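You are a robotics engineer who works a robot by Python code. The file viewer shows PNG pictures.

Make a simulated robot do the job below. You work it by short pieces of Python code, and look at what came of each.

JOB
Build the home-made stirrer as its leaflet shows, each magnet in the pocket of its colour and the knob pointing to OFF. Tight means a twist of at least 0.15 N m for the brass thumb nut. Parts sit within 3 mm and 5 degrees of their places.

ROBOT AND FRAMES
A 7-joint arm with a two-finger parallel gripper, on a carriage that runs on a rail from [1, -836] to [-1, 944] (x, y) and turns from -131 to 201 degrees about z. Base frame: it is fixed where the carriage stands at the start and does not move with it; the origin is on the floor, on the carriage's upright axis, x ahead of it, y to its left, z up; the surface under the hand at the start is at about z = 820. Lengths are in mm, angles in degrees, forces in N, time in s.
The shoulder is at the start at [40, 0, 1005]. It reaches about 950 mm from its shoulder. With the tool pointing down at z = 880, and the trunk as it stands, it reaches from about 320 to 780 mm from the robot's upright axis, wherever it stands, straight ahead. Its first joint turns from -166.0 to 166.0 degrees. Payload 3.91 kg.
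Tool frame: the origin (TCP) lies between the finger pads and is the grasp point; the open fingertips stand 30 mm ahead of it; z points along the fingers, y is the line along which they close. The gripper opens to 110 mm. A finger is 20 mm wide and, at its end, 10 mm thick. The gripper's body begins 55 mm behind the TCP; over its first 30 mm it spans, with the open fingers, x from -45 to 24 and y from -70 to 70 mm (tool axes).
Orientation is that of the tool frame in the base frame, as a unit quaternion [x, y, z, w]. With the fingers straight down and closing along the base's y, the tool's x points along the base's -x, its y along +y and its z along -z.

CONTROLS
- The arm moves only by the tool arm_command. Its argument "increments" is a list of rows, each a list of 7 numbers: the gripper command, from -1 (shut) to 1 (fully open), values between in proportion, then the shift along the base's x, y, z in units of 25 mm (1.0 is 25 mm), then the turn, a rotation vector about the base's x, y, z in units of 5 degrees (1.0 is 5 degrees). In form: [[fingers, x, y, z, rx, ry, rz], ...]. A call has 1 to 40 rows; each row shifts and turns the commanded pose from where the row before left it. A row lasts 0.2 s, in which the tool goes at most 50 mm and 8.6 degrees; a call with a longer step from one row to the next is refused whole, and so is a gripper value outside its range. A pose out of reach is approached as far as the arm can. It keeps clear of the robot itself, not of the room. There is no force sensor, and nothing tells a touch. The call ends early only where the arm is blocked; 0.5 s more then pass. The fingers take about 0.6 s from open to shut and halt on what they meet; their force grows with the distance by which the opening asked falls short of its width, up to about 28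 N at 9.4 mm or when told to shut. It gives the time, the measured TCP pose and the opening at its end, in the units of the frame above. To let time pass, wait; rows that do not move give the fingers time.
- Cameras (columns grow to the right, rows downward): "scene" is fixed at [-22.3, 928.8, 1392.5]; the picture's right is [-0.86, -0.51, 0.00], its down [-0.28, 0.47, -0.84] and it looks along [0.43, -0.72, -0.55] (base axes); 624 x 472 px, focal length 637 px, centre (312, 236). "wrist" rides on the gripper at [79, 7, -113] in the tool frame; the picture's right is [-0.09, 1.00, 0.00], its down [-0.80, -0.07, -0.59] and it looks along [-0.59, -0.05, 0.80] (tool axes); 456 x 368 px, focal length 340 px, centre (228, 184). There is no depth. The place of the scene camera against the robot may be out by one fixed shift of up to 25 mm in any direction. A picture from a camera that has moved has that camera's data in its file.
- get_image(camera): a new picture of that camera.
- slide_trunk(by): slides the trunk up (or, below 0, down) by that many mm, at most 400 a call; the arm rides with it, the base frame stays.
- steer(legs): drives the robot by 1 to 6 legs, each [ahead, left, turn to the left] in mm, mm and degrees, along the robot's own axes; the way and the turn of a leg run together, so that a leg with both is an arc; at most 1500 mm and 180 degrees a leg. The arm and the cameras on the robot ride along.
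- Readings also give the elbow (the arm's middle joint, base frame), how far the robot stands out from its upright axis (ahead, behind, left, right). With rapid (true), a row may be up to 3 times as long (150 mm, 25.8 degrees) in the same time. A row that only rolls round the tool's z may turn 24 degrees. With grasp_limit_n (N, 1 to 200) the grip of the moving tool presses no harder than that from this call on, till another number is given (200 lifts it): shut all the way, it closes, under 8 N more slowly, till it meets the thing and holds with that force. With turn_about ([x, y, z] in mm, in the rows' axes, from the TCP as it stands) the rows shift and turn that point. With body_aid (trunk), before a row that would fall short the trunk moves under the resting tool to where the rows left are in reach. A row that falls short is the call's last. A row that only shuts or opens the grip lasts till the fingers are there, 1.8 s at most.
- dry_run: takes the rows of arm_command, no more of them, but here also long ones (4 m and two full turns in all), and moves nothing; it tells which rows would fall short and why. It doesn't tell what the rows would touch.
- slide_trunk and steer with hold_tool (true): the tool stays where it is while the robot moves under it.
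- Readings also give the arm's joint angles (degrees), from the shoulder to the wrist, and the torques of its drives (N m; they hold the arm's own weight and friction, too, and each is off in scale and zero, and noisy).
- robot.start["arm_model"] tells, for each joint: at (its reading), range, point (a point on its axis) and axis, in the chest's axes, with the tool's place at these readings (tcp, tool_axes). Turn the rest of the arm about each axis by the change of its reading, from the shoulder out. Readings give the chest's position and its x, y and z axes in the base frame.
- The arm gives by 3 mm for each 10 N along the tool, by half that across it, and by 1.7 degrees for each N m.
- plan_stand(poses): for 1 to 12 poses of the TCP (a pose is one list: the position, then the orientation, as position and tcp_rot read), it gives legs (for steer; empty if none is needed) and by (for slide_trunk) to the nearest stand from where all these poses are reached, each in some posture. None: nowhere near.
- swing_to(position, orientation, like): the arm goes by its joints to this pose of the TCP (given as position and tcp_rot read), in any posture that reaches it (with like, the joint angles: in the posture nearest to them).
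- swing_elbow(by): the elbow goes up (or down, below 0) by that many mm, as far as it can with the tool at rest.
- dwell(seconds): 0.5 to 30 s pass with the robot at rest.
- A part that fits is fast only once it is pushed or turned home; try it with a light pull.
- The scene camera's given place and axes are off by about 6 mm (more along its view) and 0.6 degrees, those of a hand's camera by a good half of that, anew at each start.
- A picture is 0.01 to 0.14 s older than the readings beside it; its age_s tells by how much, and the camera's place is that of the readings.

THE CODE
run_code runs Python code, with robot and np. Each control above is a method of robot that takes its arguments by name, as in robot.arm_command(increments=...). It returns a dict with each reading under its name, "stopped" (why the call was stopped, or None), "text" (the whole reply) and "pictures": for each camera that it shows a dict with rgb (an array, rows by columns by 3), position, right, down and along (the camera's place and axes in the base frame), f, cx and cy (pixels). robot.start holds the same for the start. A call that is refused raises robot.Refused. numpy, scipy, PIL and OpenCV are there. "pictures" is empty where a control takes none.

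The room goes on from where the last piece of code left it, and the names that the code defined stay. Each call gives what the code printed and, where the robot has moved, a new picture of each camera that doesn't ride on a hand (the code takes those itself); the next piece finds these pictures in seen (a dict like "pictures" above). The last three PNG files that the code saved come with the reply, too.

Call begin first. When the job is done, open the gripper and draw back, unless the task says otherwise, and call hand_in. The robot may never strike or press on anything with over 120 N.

Request:
begin()

```text
The code runs in /workdir/runs/start0.
time: 0.0
position: [369.4, 325.0, 1170.7]
tcp_rot: [0.001, 1.0, 0.0, 0.0]
opening: 110.0
joint angles: [-35.8, 9.7, 10.3, 86.0, -1.7, 84.4, 46.1]
joint torques: [0.29, -13.32, 1.08, -7.73, -0.09, 0.07, 0.04]
elbow: [118.1, 63.4, 1375.4]
trunk travel left (down, up): [-450.0, 140.0]
robot x, y, heading: [-0.3, 0.0, 0.0]
stands out: [424.0, 209.0, 1155.0, 1046.0]
chest position: [-0.4, 1.0, 1006.3]
chest axes: [[1.0, 0.0, 0.0], [0.0, 1.0, 0.0], [0.0, 0.0, 1.0]]
at 0 s; pictures: scene
```

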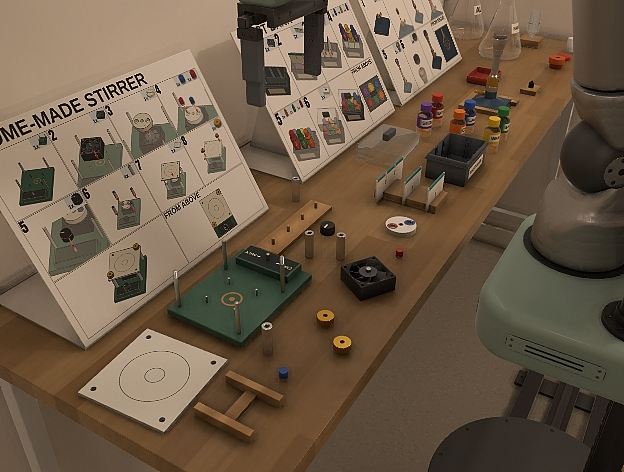

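```python
import numpy as np, cv2
from PIL import Image
print(robot.start.keys())
print(robot.start['text'])
print(robot.start['arm_model'])
r=robot.get_image(camera='wrist')
print(r['text'])
p=r['pictures']['wrist']
print({k:v for k,v in p.items() if k!='rgb'})
Image.fromarray(p['rgb']).resize((912,736),Image.LANCZOS).save('w.png')
s=robot.get_image(camera='scene')['pictures']['scene']
print({k:v for k,v in s.items() if k!='rgb'})
Image.fromarray(s['rgb']).resize((1872,1416),Image.LANCZOS).save('s.png')
```

```text
dict_keys(['stopped', 'text', 'time', 'position', 'tcp_rot', 'opening', 'joint angles', 'joint torques', 'elbow', 'trunk travel left (down, up)', 'robot x, y, heading', 'stands out', 'chest position', 'chest axes', 'pictures', 'arm_model'])
time: 0.0
position: [369.4, 325.0, 1170.7]
tcp_rot: [0.001, 1.0, 0.0, 0.0]
opening: 110.0
joint angles: [-35.8, 9.7, 10.3, 86.0, -1.7, 84.4, 46.1]
joint torques: [0.29, -13.32, 1.08, -7.73, -0.09, 0.07, 0.04]
elbow: [118.1, 63.4, 1375.4]
trunk travel left (down, up): [-450.0, 140.0]
robot x, y, heading: [-0.3, 0.0, 0.0]
stands out: [424.0, 209.0, 1155.0, 1046.0]
chest position: [-0.4, 1.0, 1006.3]
chest axes: [[1.0, 0.0, 0.0], [0.0, 1.0, 0.0], [0.0, 0.0, 1.0]]
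{'at': [-35.84, 9.7, 10.25, 86.04, -1.74, 84.4, 46.12], 'range': [[-164.0, 164.0], [-84.0, 118.0], [-147.0, 147.0], [2.0, 147.0], [-164.0, 164.0], [-115.0, 115.0], [-172.0, 172.0]], 'point': [[40.0, 0.0, -160.0], [40.0, 0.0, 0.0], [55.6, 11.3, 112.4], [117.7, 64.4, 368.3], [200.6, 148.9, 394.7], [369.4, 324.5, 370.8], [369.5, 324.5, 300.8]], 'axis': [[0.0, 0.0, -1.0], [-0.5855, 0.8106, 0.0], [0.1366, 0.0987, 0.9857], [-0.7184, 0.695, 0.03], [0.6899, 0.7173, -0.0974], [-0.7208, 0.6932, -0.0002], [0.0002, 0.0, -1.0]], 'slides': [False, False, False, False, False, False, False], 'tcp': [369.5, 324.5, 165.8], 'tool_axes': [[-1.0, 0.0001, -0.0002], [0.0001, 1.0, 0.0], [0.0002, 0.0, -1.0]]}
taken
{'position': array([ 292. ,  332.5, 1283.8]), 'right': array([ 0.0878,  0.9961, -0.0011]), 'down': array([ 0.8004, -0.0699,  0.5953]), 'along': array([ 0.593 , -0.0531, -0.8035]), 'f': 339.8, 'cx': 228.0, 'cy': 184.0, 'age_s': 0.045}
{'position': array([ -22.3,  928.8, 1392.5]), 'right': array([-0.858 , -0.5137,  0.    ]), 'down': array([-0.2804,  0.4683, -0.8379]), 'along': array([ 0.4304, -0.7189, -0.5458]), 'f': 637.4, 'cx': 312.0, 'cy': 236.0, 'age_s': 0.026}
at 0 s; pictures: w.png, s.png
```

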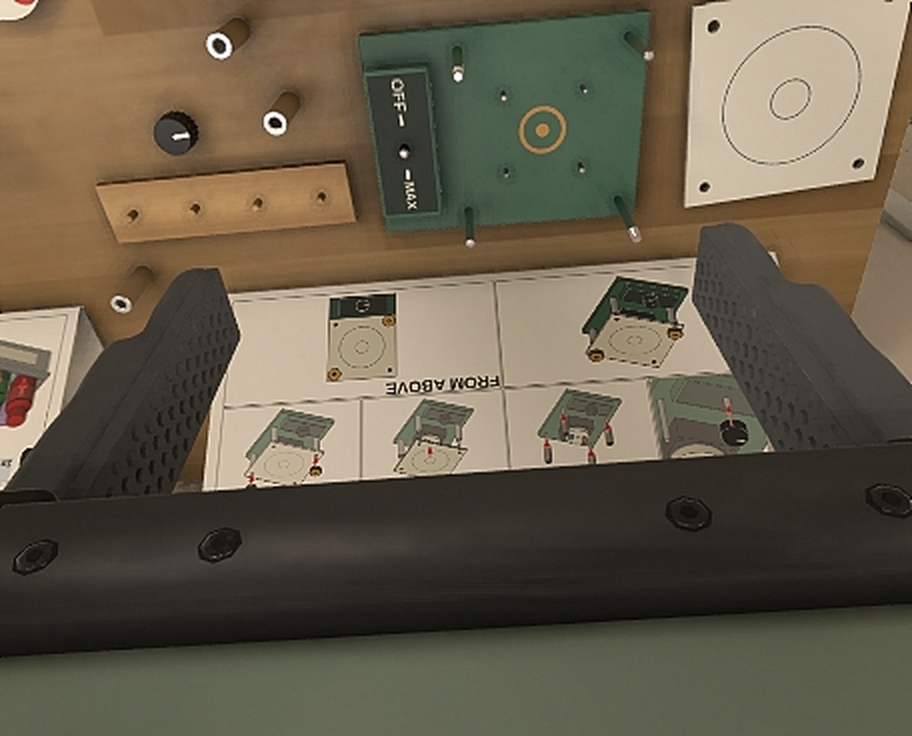

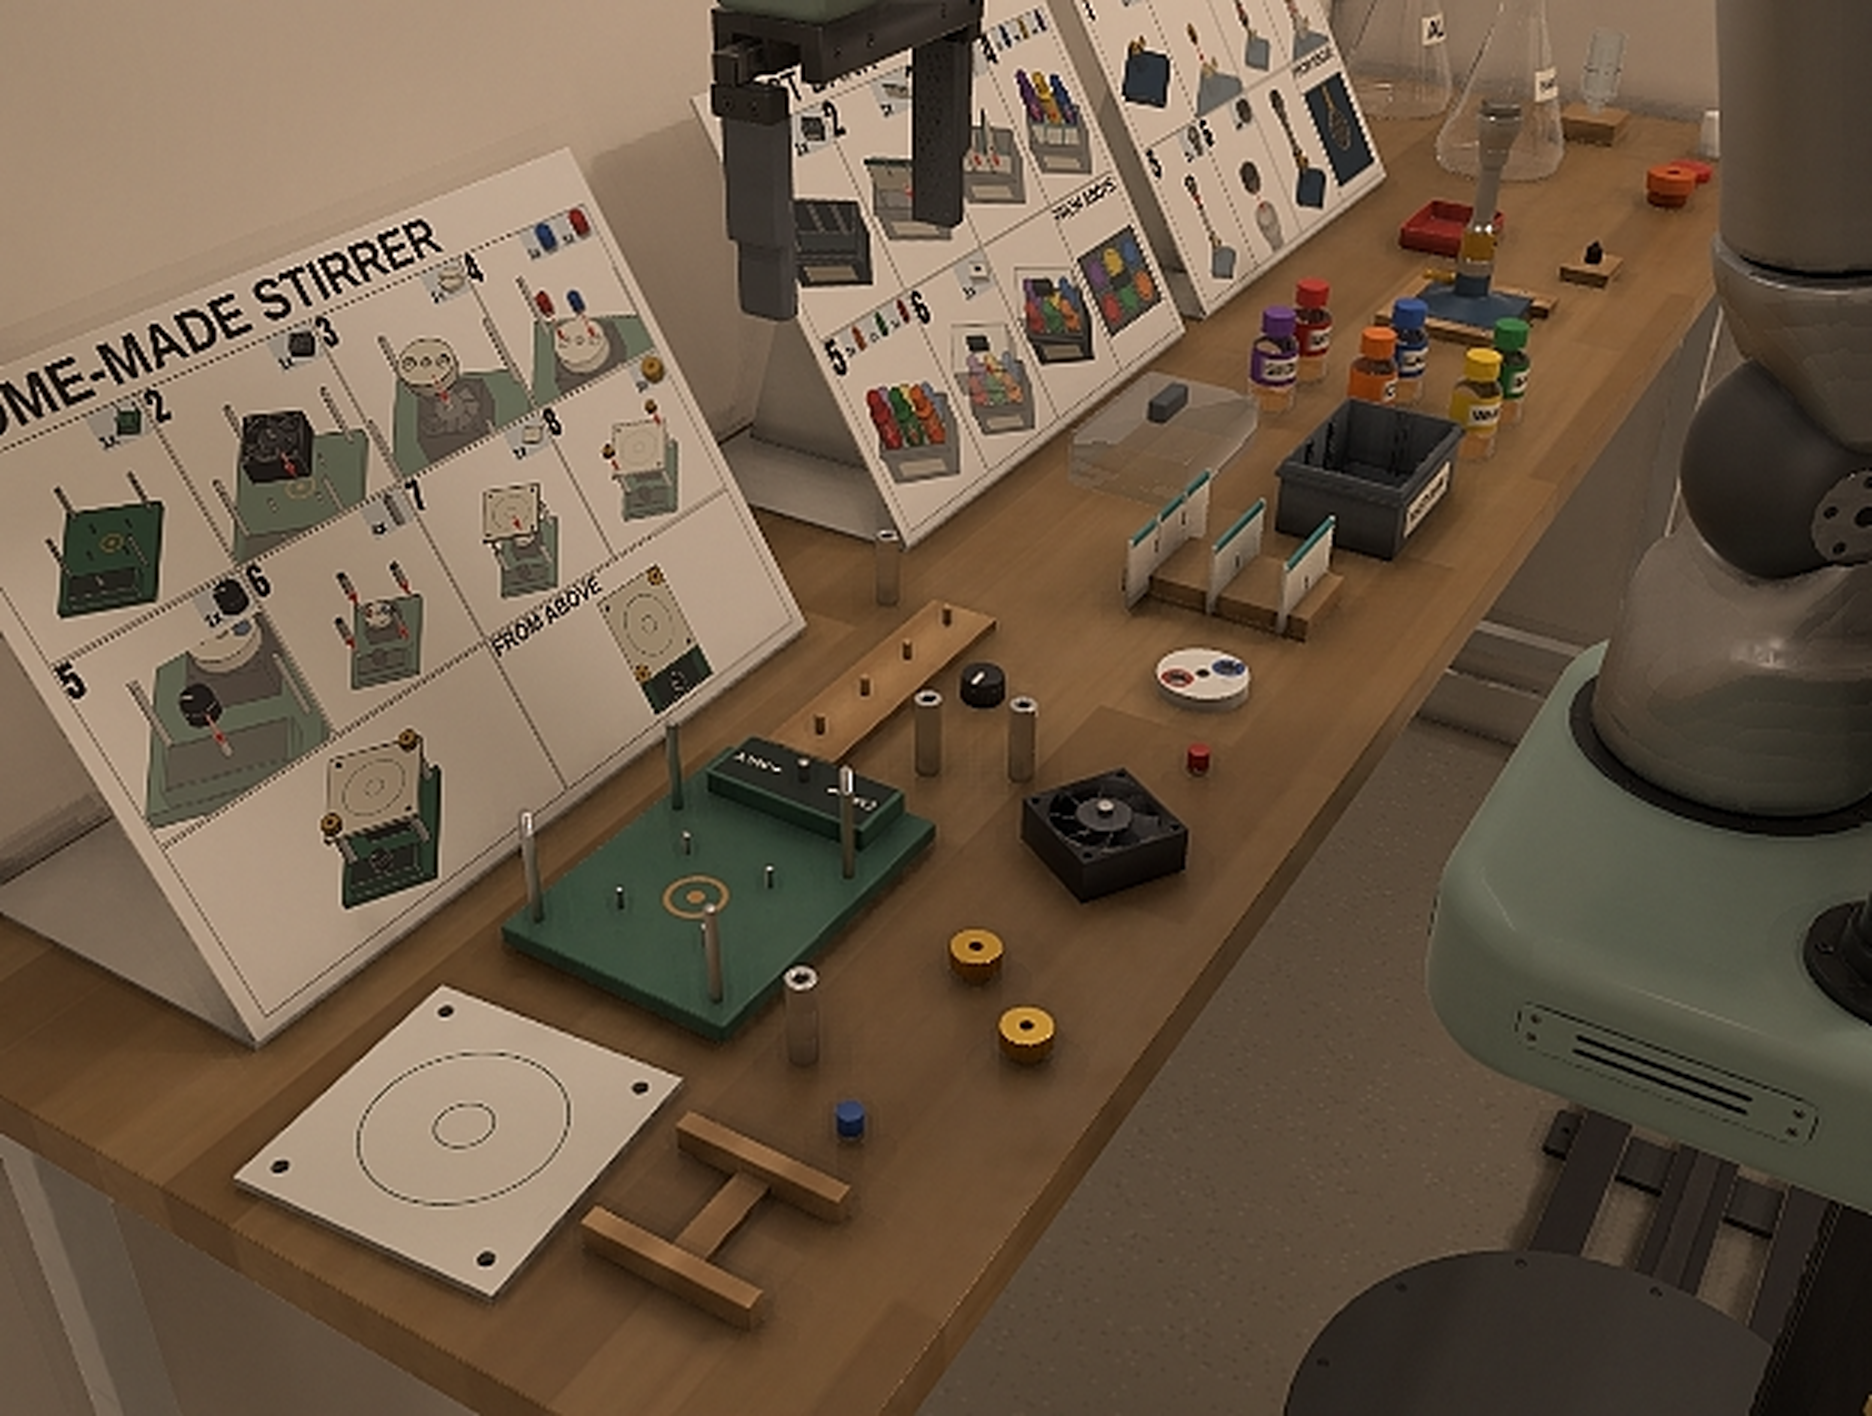

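```python
from scipy.spatial.transform import Rotation as Rot
def ray(p,u,v):
    d=np.array(p['along'])+(u-p['cx'])/p['f']*np.array(p['right'])+(v-p['cy'])/p['f']*np.array(p['down'])
    return np.array(p['position'],float),d/np.linalg.norm(d)
def onz(p,u,v,z):
    o,d=ray(p,u,v); return o+d*(z-o[2])/d[2]
def proj(p,X):
    d=np.array(X,float)-np.array(p['position'])
    z=d@np.array(p['along'])
    return np.stack([p['cx']+p['f']*(d@np.array(p['right']))/z,p['cy']+p['f']*(d@np.array(p['down']))/z],-1)
def tri(obs):
    A=np.zeros((3,3));b=np.zeros(3)
    for p,u,v in obs:
        o,d=ray(p,u,v);M=np.eye(3)-np.outer(d,d);A+=M;b+=M@o
    X=np.linalg.solve(A,b)
    return X,[np.round(proj(p,X)-[u,v],1) for p,u,v in obs]
np.set_printoptions(precision=1,suppress=True)
S0=s;W0=p
for n,(u,v,z) in dict(basecentre=(696,897,830),fan=(1105,806,845),disc=(1203,673,830),red=(1198,752,830),blue=(850,1110,830),knob=(982,675,835),nut1=(976,946,835),nut2=(1026,1025,835),plate=(465,1125,824),sp1=(801,1060,820),sp2=(928,772,820),sp3=(1021,778,820),sp4=(887,600,820),H=(720,1215,830),leafL=(258,1045,820),leafR=(805,628,820),edge1=(900,1400,820),edge2=(1400,740,820)).items():
    print(n,onz(s,u/3,v/3,z))
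print(onz(p,542/2,130/2,830), onz(p,790/2,99/2,824), onz(p,176/2,133/2,835))
print(tri([(s,696/3,897/3),(p,271,65)]))
print(tri([(s,465/3,1125/3),(p,395,49.5)]))
print(tri([(s,568/3,149/3)]*1+[(p,100,300)]))
Image.fromarray(s['rgb'][40:360,0:280]).resize((1400,1600),Image.LANCZOS).save('s.png')
```

```text
basecentre [434.4 384.6 830. ]
fan [294.1 240.4 845. ]
disc [312.5  81.3 830. ]
red [282.7 153.8 830. ]
blue [297.2 463.4 830. ]
knob [412.7 153.1 835. ]
nut1 [301.5 353.1 835. ]
nut2 [257.4 387.  835. ]
plate [430.8 546.2 824. ]
sp1 [337. 441. 820.]
sp2 [401.3 229.4 820. ]
sp3 [357.1 209.2 820. ]
sp4 [515.5  87.9 820. ]
H [309.5 535.7 830. ]
leafL [543.4 553.8 820. ]
leafR [539.2 140.5 820. ]
edge1 [210.4 564.8 820. ]
edge2 [200.1  74.2 820. ]
[437.2 376.2 830. ] [433.2 537.8 824. ] [416.6 137.1 835. ]
(array([440.1, 377.1, 822.3]), [array([0.3, 0.1]), array([0.2, 0.4])])
(array([436. , 541.3, 816.7]), [array([0.4, 0.2]), array([0.1, 0.4])])
(array([ 629.4,  169.4, 1074.6]), [array([14.9, 12.9]), array([ 8.4, 25.6])])
at 0 s; pictures: s.png
```

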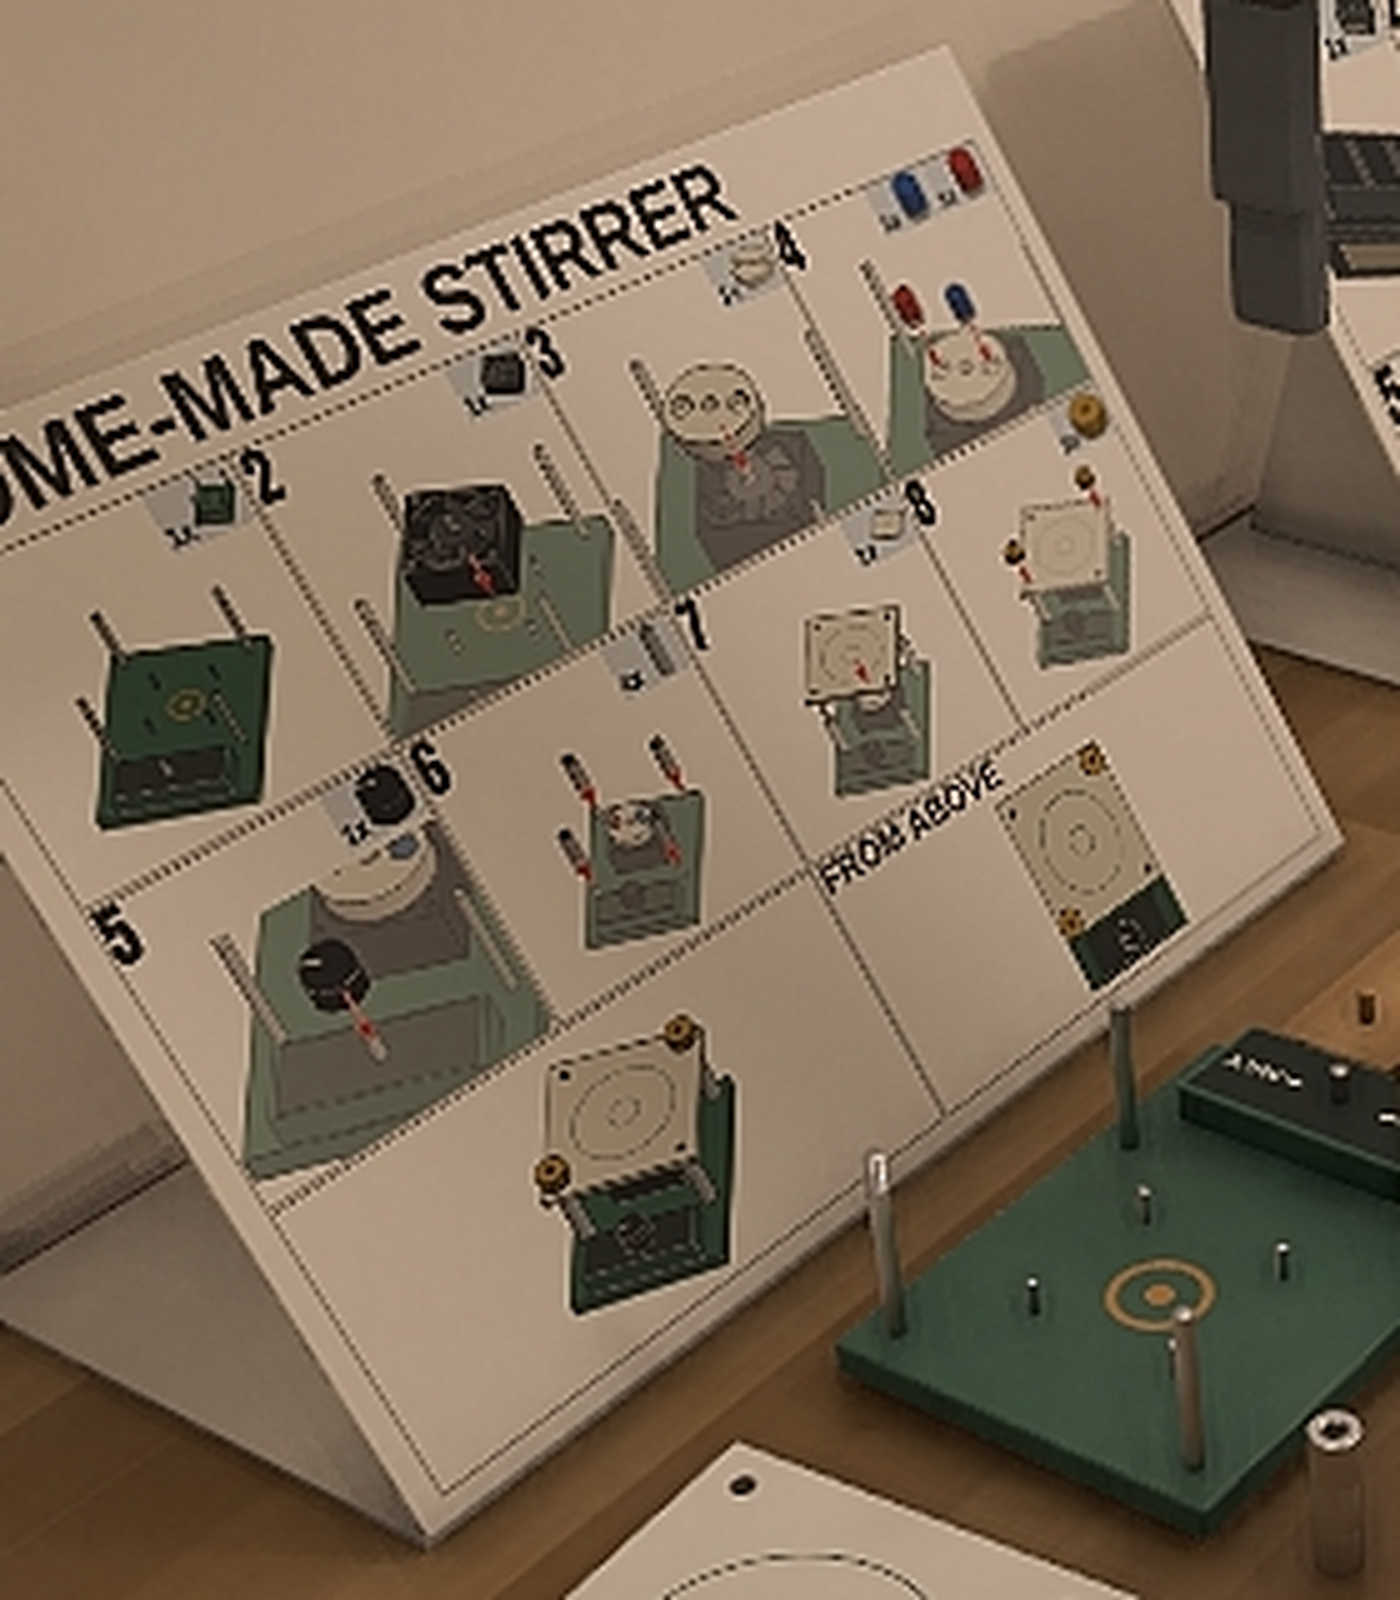

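```python
def ony(p,u,v,y):
    o,d=ray(p,u,v); return o+d*(y-o[1])/d[1]
print(ony(S0,568/3,149/3,140))
ST={'g':1.0,'r':robot.start}
def upd(r):
    if 'position' in r: ST['r']=r
    return r
def pos(): return np.array(ST['r']['position'],float)
def rot(): return Rot.from_quat(ST['r']['tcp_rot'])
R0=Rot.from_quat([0,1,0,0])
def RD(yaw=0,pitch=0):
    # yaw about base z; pitch>0 leans the fingers away from the camera side (forward for yaw 0)
    return Rot.from_euler('z',yaw,degrees=True)*Rot.from_euler('y',-pitch,degrees=True)*R0
def gcmd(w): return float(np.clip(w/55-1,-1,1))
def info(r=None):
    r=r or ST['r']
    R=Rot.from_quat(r['tcp_rot']); e=(R*R0.inv()).as_euler('ZYX',degrees=True)
    print('t',r['time'],'pos',r['position'],'ypr',np.round(e,2).tolist(),'open',r['opening'],'q',r['joint angles'],'tq',r['joint torques'],'stop',r['stopped'])
def rows_to(P,R=None,step=25,astep=6,g=None,P0=None,Rs=None):
    P0=pos() if P0 is None else P0; Rs=rot() if Rs is None else Rs
    g=ST['g'] if g is None else g
    d=np.array(P,float)-P0
    rv=np.zeros(3) if R is None else (R*Rs.inv()).as_rotvec(degrees=True)
    n=int(max(1,np.ceil(np.linalg.norm(d)/step),np.ceil(np.linalg.norm(rv)/astep)))
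    return [[g,*(d/n/25).tolist(),*(rv/n/5).tolist()] for _ in range(n)]
def send(rows,**k):
    r=None
    for i in range(0,len(rows),40):
        r=upd(robot.arm_command(increments=rows[i:i+40],**k))
        if r['stopped']: print('STOPPED',r['stopped'], r['text']); break
    return r
def move(P,R=None,step=25,astep=6,**k):
    return send(rows_to(P,R,step,astep),**k)
def pic(cam='wrist'):
    return robot.get_image(camera=cam)['pictures'][cam]
def show(p,name='w.png',sc=2,box=None,marks=None,flip=False):
    im=p['rgb']; x0=y0=0
    if box: x0,y0,x1,y1=box; im=im[y0:y1,x0:x1]
    im=np.array(Image.fromarray(im).resize((int(im.shape[1]*sc),int(im.shape[0]*sc)),Image.LANCZOS))
    if marks is not None:
        for m in marks:
            u,v=proj(p,m) if len(m)==3 else m
            cv2.drawMarker(im,(int(round((u-x0)*sc)),int(round((v-y0)*sc))),(255,0,255),cv2.MARKER_CROSS,12,1)
    if flip: im=im[::-1,::-1]
    Image.fromarray(np.ascontiguousarray(im)).save(name)
rows=rows_to([420,330,1130],RD(0,35))
print(robot.dry_run(increments=rows)['text'])
r=send(rows);print(r['text']);print(r['pictures'].keys())
p=pic();show(p,sc=3,flip=True)
```

```text
[ 683.7  140.  1079. ]
every row is in reach
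time: 1.9
position: [419.3, 330.7, 1130.0]
tcp_rot: [0.0, 0.954, -0.001, 0.3]
opening: 110.0
joint angles: [-42.0, 4.8, 10.1, 104.4, -35.5, 53.4, 69.2]
joint torques: [1.3, -12.86, 0.18, -8.02, -0.53, -0.29, -0.02]
elbow: [88.3, 51.1, 1379.6]
joints allow a turn about the tool's z of: [100.0, -240.0]
trunk travel left (down, up): [-450.0, 140.0]
robot x, y, heading: [-0.4, 0.0, 0.0]
stands out: [445.0, 209.0, 1155.0, 1046.0]
chest position: [-0.5, 1.0, 1006.3]
chest axes: [[1.0, 0.0, 0.0], [0.0, 1.0, 0.0], [0.0, 0.0, 1.0]]
dict_keys([])
at 2 s; pictures: scene, w.png
```

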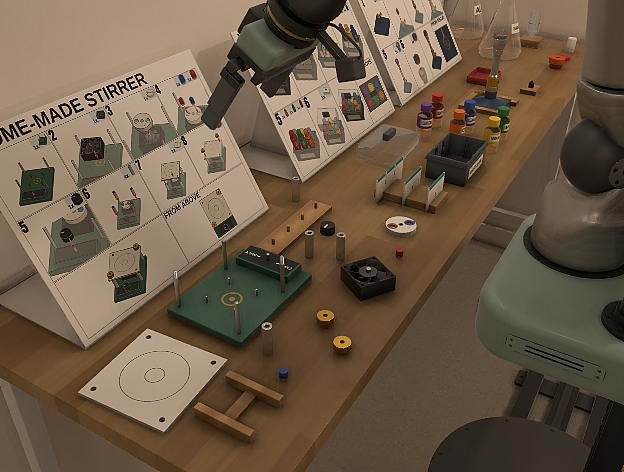

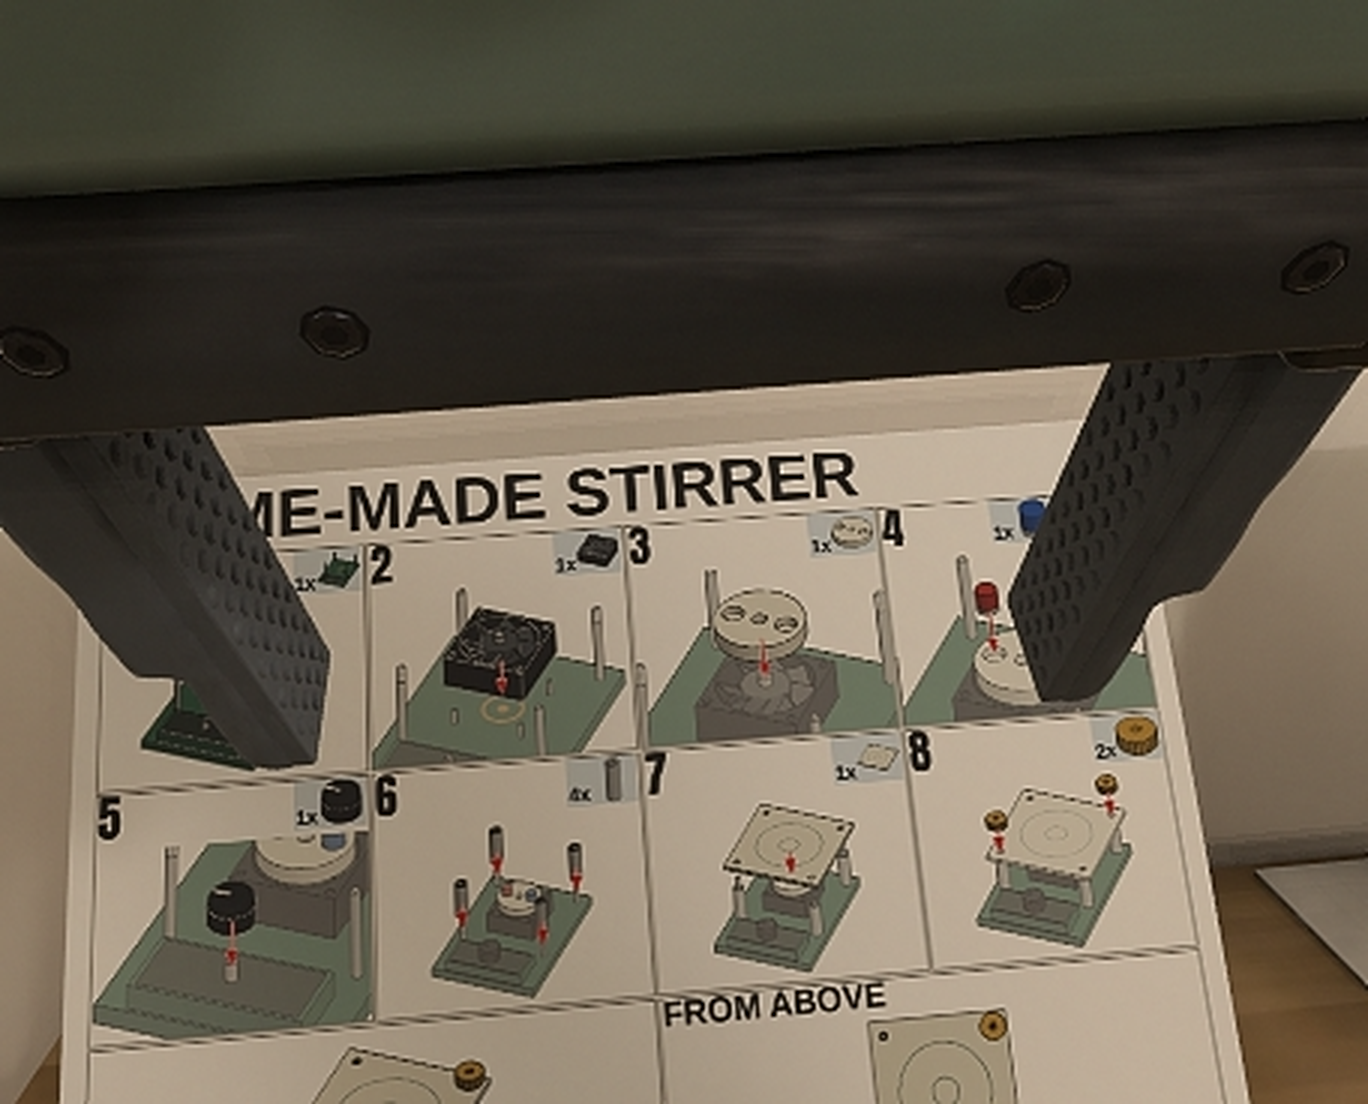

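```python
move([540,450,1070],RD(0,35));info();p=pic();show(p,'a.png',sc=3,flip=True,box=(0,0,456,250))
move([540,255,1070],RD(0,35));info();p=pic();show(p,'b.png',sc=3,flip=True,box=(0,0,456,250))
move([490,255,980],RD(0,35));info();p=pic();show(p,'c.png',sc=3,flip=True,box=(0,0,456,250))
```

```text
t 3.9 pos [538.2, 448.4, 1070.3] ypr [-0.05, -34.66, -0.22] open 110.0 q [-43.7, 32.5, 9.2, 74.6, -38.8, 55.8, 68.0] tq [0.06, -21.1, -0.01, -8.13, -0.69, -0.25, 0.1] stop None
t 5.9 pos [542.2, 254.1, 1069.7] ypr [-0.09, -35.38, 0.27] open 110.0 q [-28.4, 13.0, 6.0, 104.0, -34.4, 37.4, 56.9] tq [0.0, -15.13, 0.57, -8.11, -0.46, -0.24, 0.13] stop None
t 7.3 pos [490.1, 254.2, 981.0] ypr [0.36, -34.91, 0.01] open 110.0 q [-36.3, 14.0, 1.4, 118.7, -50.5, 27.2, 78.9] tq [0.58, -14.46, 0.44, -7.23, -0.3, -0.13, 0.03] stop None
at 7 s; pictures: scene, a.png, b.png, c.png
```

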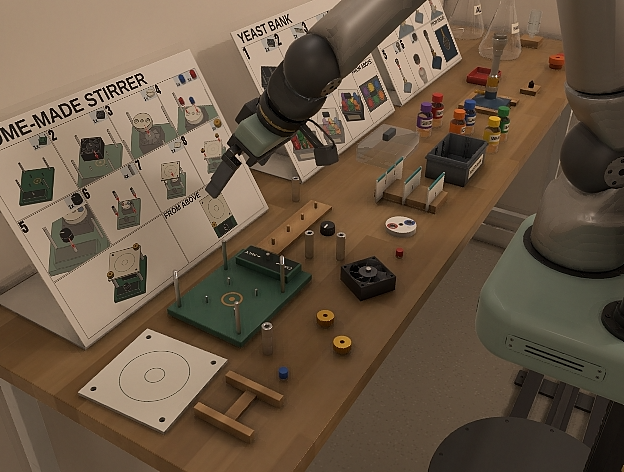

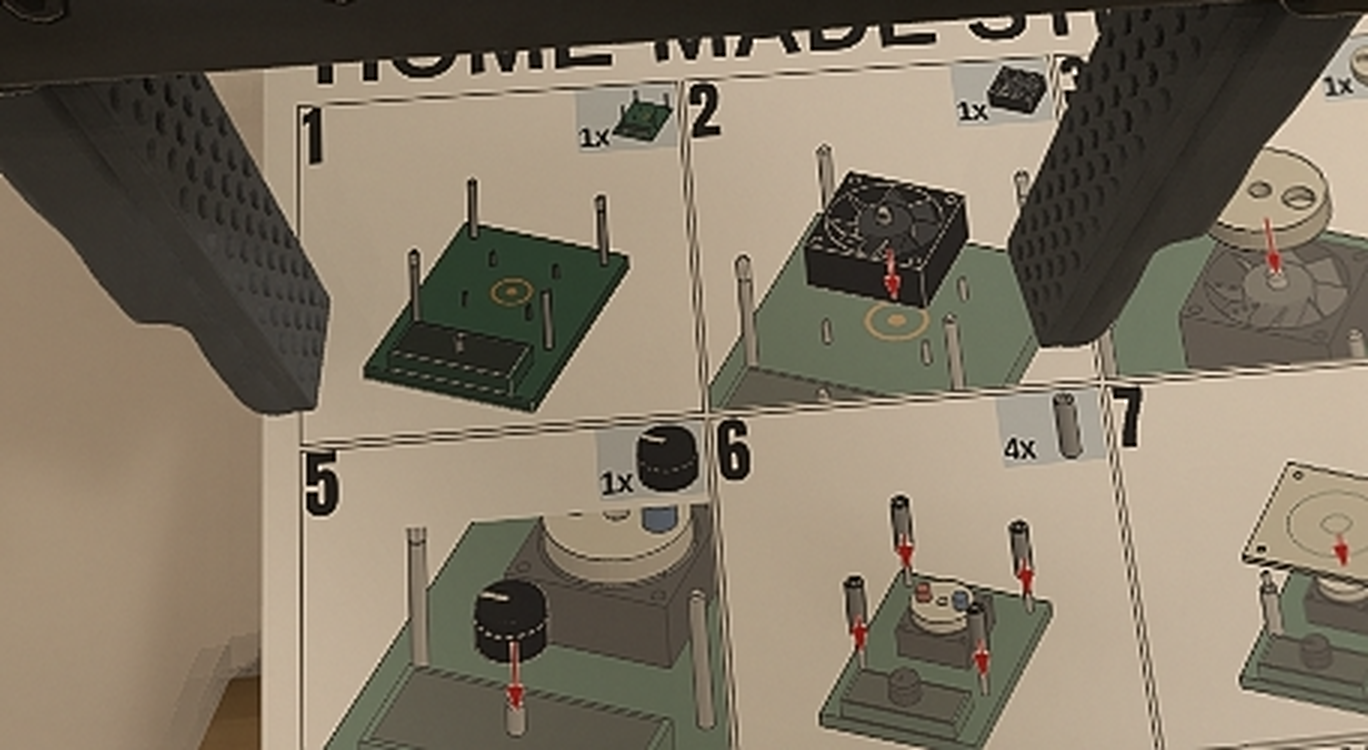

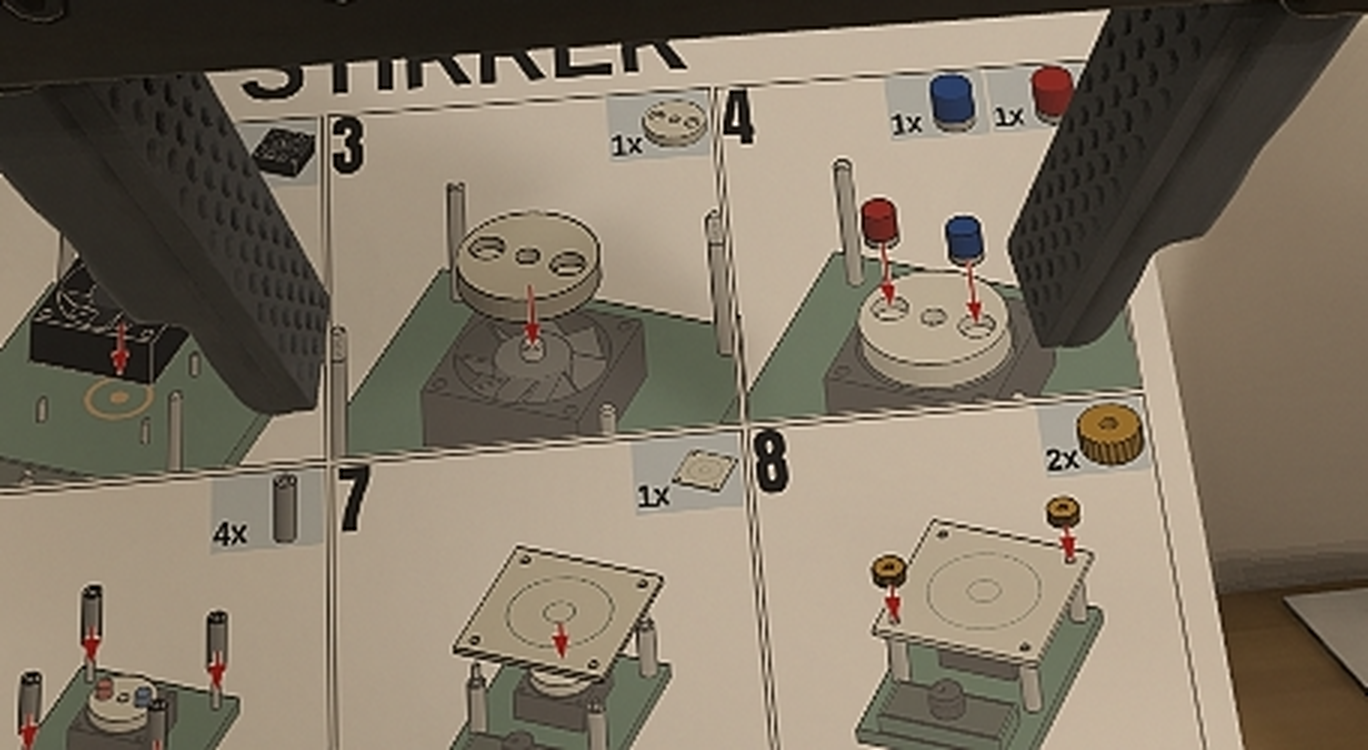

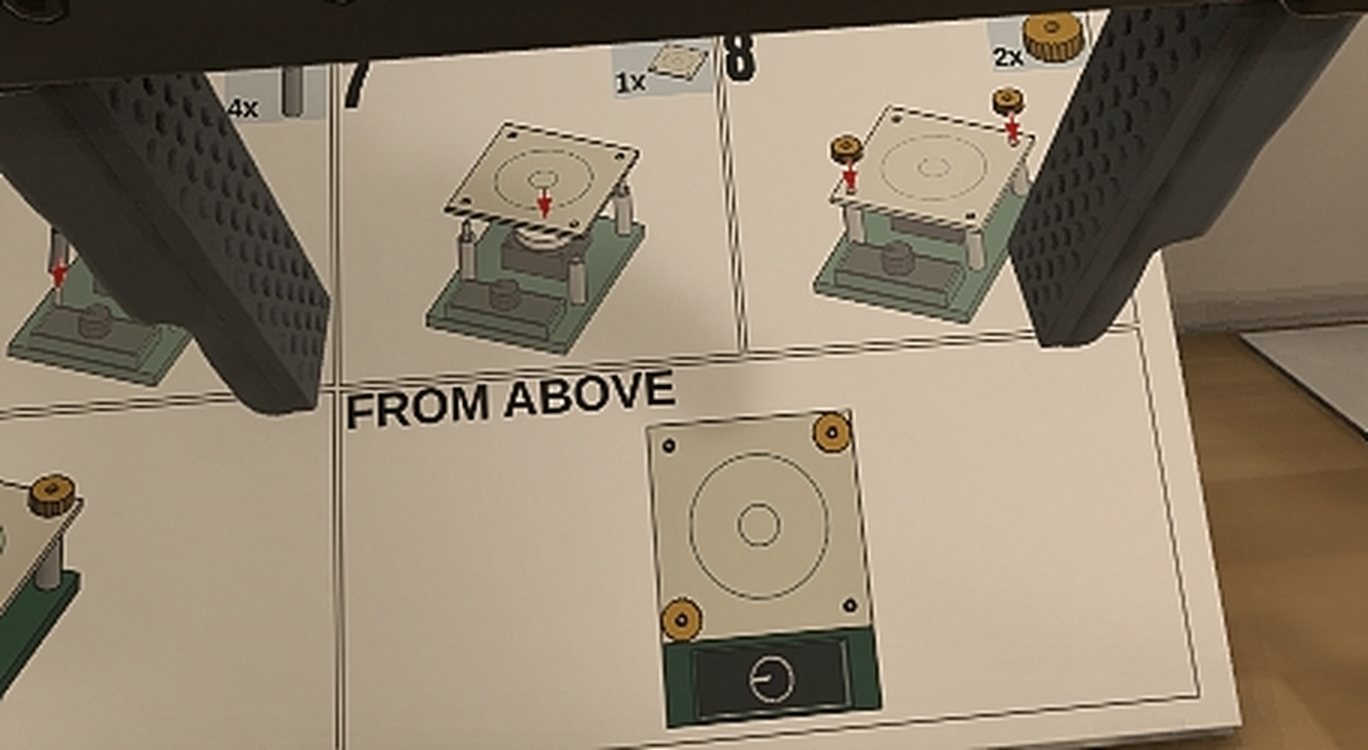

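```python
V={}
def snap(name=None):
    r=robot.get_image(camera='wrist'); p=r['pictures']['wrist']; p=dict(p); p['tcp']=pos(); p['R']=rot(); p['open']=ST['r']['opening']
    if name: V[name]=p
    return p
for c in [(443,986),(683,1080),(490,1296),(235,1183)]: print(onz(S0,c[0]/3,c[1]/3,823)+[4,-7,0])
move([430,300,1020],RD(0,0))
move([400,378,980],RD(0,-15));info();p=snap('v1');show(p,'a.png',sc=3,box=(0,0,456,250))
move([400,540,980],RD(0,-15));info();p=snap('v2');show(p,'b.png',sc=3,box=(0,0,456,250))
move([380,190,980],RD(0,-15));info();p=snap('v3');show(p,'c.png',sc=3,box=(0,0,456,250))
```

```text
[502.8 479.6 823. ]
[374.9 472.  823. ]
[367.5 599.2 823. ]
[491.8 608.9 823. ]
t 10.0 pos [399.2, 377.8, 980.9] ypr [0.1, 14.82, -0.1] open 110.0 q [-28.9, 31.5, 19.5, 87.7, 0.8, 72.7, 46.4] tq [0.49, -19.39, 2.23, -7.25, 0.17, 0.24, 0.03] stop None
t 11.8 pos [401.4, 539.9, 979.3] ypr [-0.02, 14.82, -0.12] open 110.0 q [-44.8, 52.2, 18.4, 50.5, -2.0, 87.0, 57.7] tq [0.86, -25.31, 2.72, -7.13, 0.28, 0.17, 0.02] stop None
t 15.2 pos [381.5, 188.9, 978.8] ypr [0.03, 14.82, 0.24] open 110.0 q [-11.4, 14.3, 16.4, 113.5, 3.3, 65.9, 26.2] tq [-0.41, -12.71, 0.83, -7.0, -0.09, 0.33, 0.06] stop None
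at 15 s; pictures: scene, a.png, b.png, c.png
```

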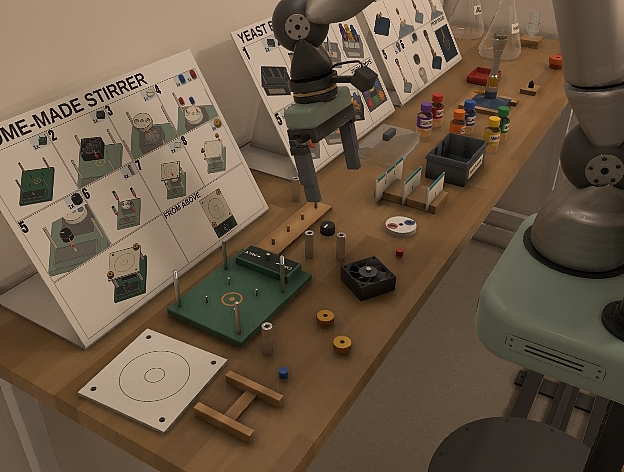

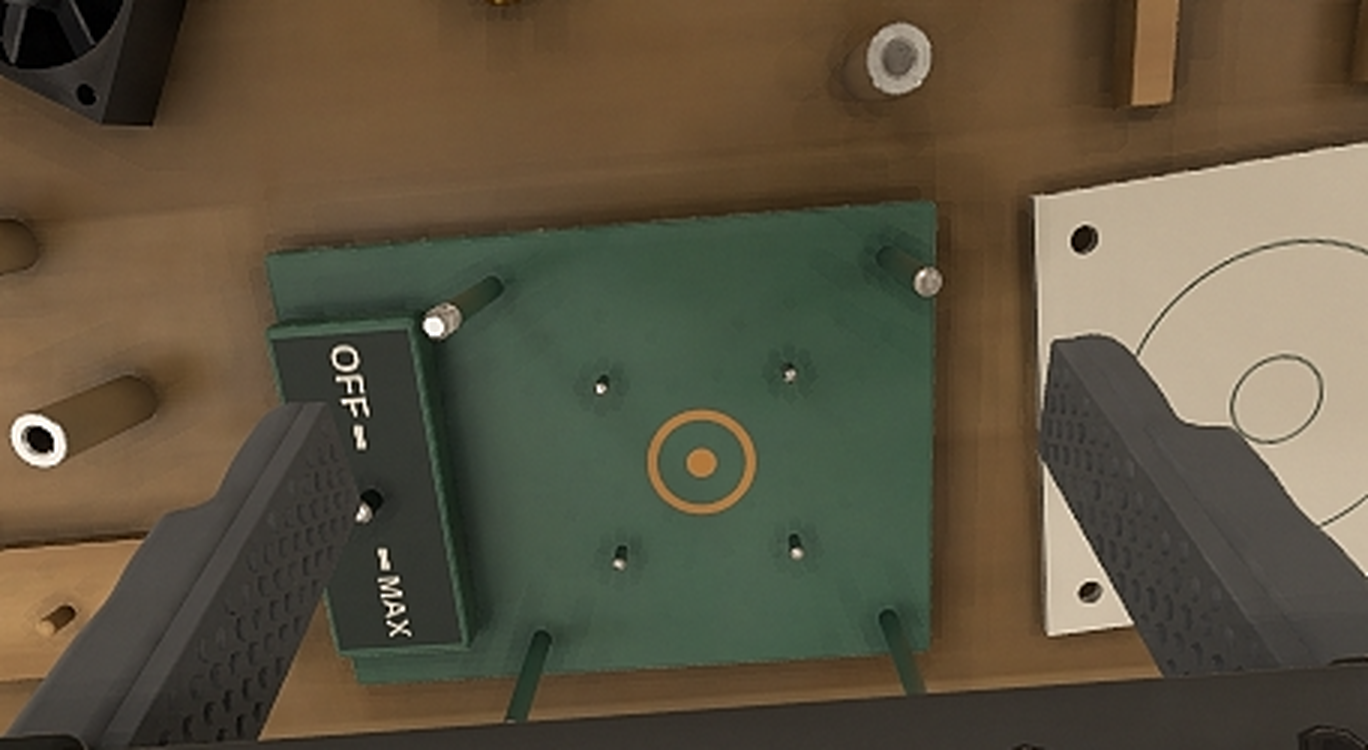

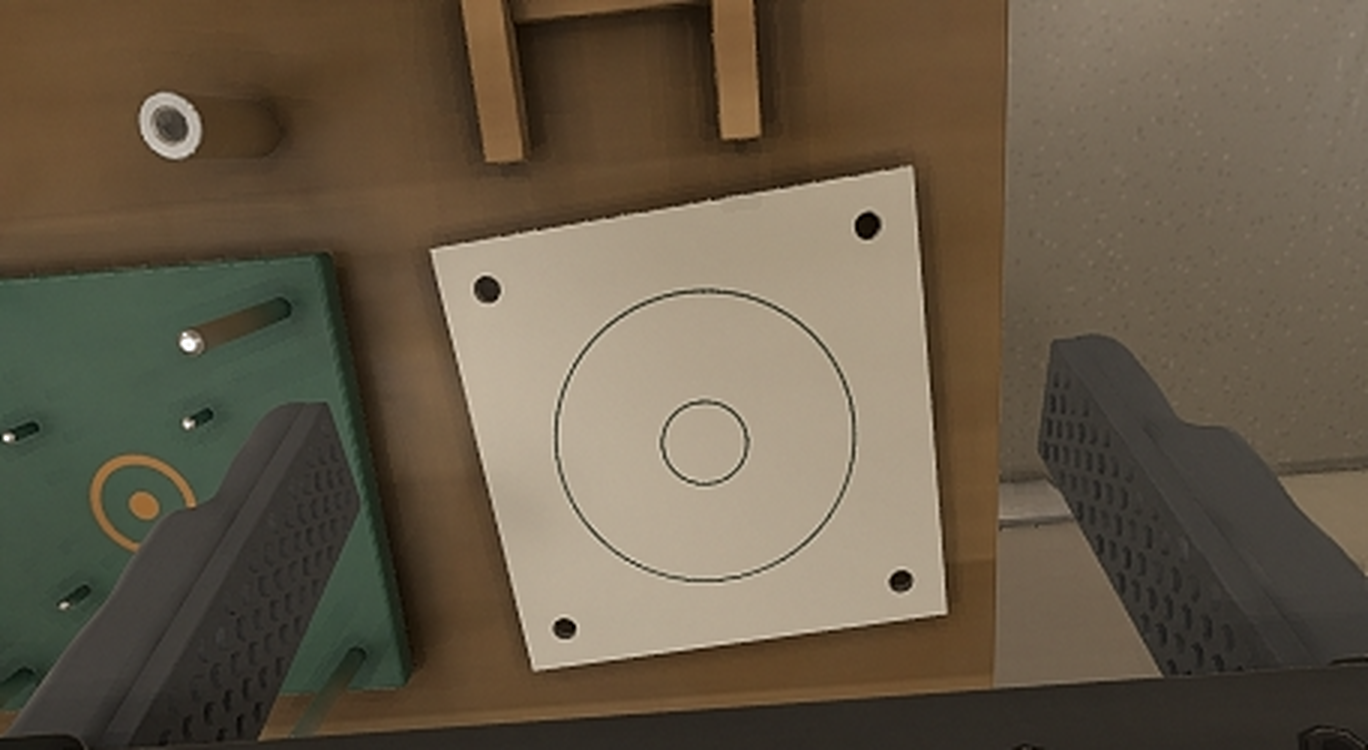

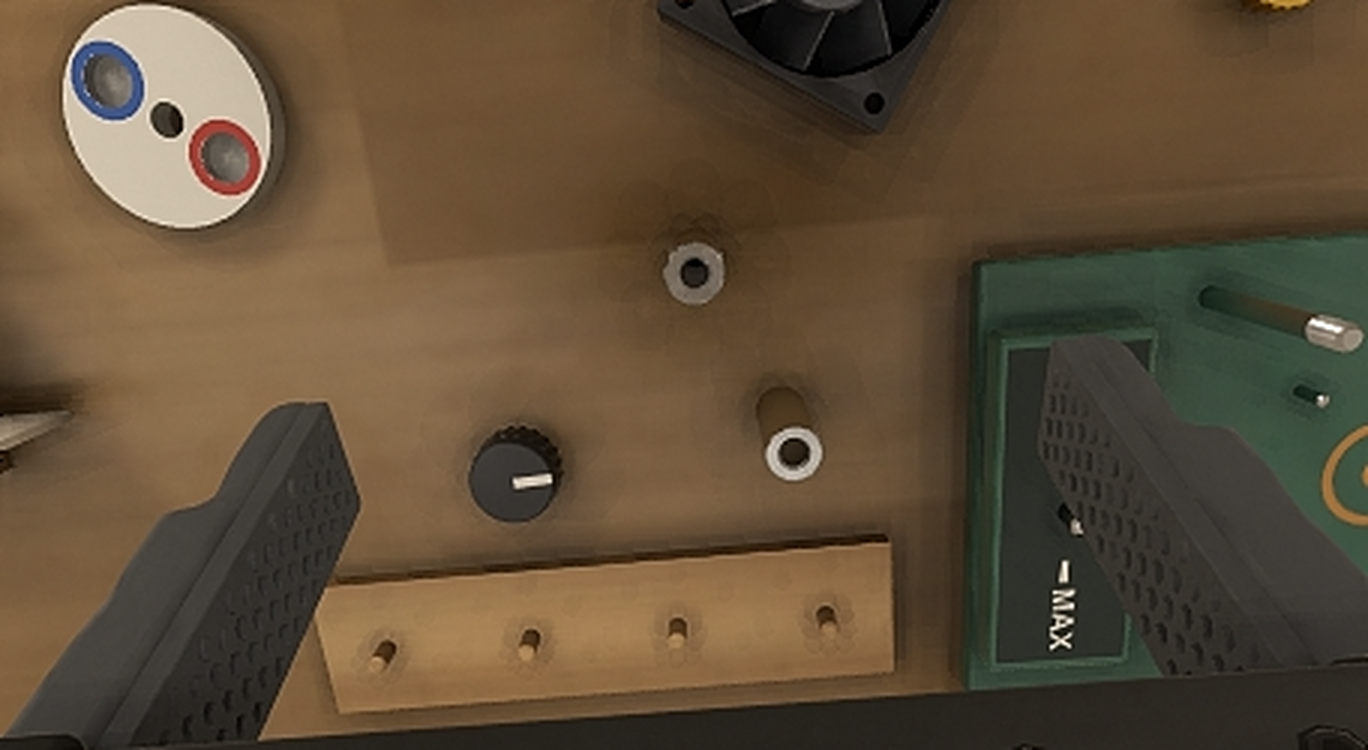

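```python
def goto(P,R=None,step=25,astep=6,tol=0.4,n=2,**k):
    r=move(P,R,step,astep,**k)
    for i in range(n):
        e=np.linalg.norm(pos()-P); ea=0 if R is None else np.degrees((R*rot().inv()).magnitude())
        if r['stopped'] or (e<tol and ea<0.25): break
        r=move(P,R,step,astep,**k)
    return r
C=np.array([430,470])
ims=[]
for i,(yaw,z,pit) in enumerate([(0,1010,0),(-45,990,0),(-90,1010,0),(45,1010,0),(90,990,0),(135,1010,0),(180,1010,0)]):
    f=np.array([np.cos(np.radians(yaw)),np.sin(np.radians(yaw))])
    P=[*(C-30*f),z]
    if yaw==45: move([400,470,1010],RD(0,0))
    r=move(P,RD(yaw,pit),astep=8);info();p=snap('c%d'%i);ims.append(p['rgb'][:250])
    if r['stopped']:break
ims.append(np.zeros_like(ims[0]))
Image.fromarray(np.vstack([np.hstack(ims[i:i+2]) for i in range(0,8,2)])).resize((1368,1500)).save('a.png')
```

```text
t 18.1 pos [398.5, 471.3, 1010.8] ypr [-0.23, 0.11, -0.11] open 110.0 q [-41.4, 34.5, 18.2, 76.1, -10.7, 71.2, 60.2] tq [0.39, -20.66, 2.01, -7.75, -0.07, -0.03, 0.02] stop None
t 19.7 pos [407.4, 491.5, 989.6] ypr [-45.03, 0.11, -0.04] open 110.0 q [-47.1, 38.2, 10.1, 72.1, -6.6, 70.3, 102.4] tq [0.86, -22.39, 1.31, -7.57, -0.08, -0.06, 0.07] stop None
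t 21.2 pos [431.1, 499.4, 1009.2] ypr [-90.0, 0.0, -0.16] open 110.0 q [-51.7, 40.6, 0.2, 64.0, 0.1, 75.4, 141.9] tq [-0.35, -22.78, 0.09, -7.69, -0.08, -0.12, 0.13] stop None
t 26.5 pos [410.4, 450.0, 1010.6] ypr [45.28, 0.0, 0.0] open 110.0 q [-32.0, 34.3, 28.7, 79.2, -16.7, 70.7, 16.8] tq [0.2, -20.25, 2.64, -7.72, -0.12, 0.17, 0.08] stop None
t 28.0 pos [431.0, 438.2, 990.6] ypr [90.08, -0.16, -0.0] open 110.0 q [-25.1, 38.1, 37.0, 79.7, -23.2, 69.8, -25.8] tq [0.7, -20.51, 3.92, -7.95, -0.13, -0.01, 0.06] stop None
t 29.5 pos [450.4, 449.8, 1010.2] ypr [134.46, -0.02, 0.26] open 110.0 q [-22.2, 43.2, 45.3, 71.6, -29.8, 77.1, -68.4] tq [-0.16, -21.8, 4.64, -6.77, -0.16, 0.01, 0.05] stop None
t 31.2 pos [458.2, 471.2, 1009.1] ypr [-180.0, -0.11, -0.11] open 110.0 q [-21.8, 49.6, 53.8, 65.2, -38.3, 82.2, -110.6] tq [0.57, -22.07, 5.18, -6.34, -0.12, 0.12, 0.03] stop None
at 31 s; pictures: scene, a.png
```

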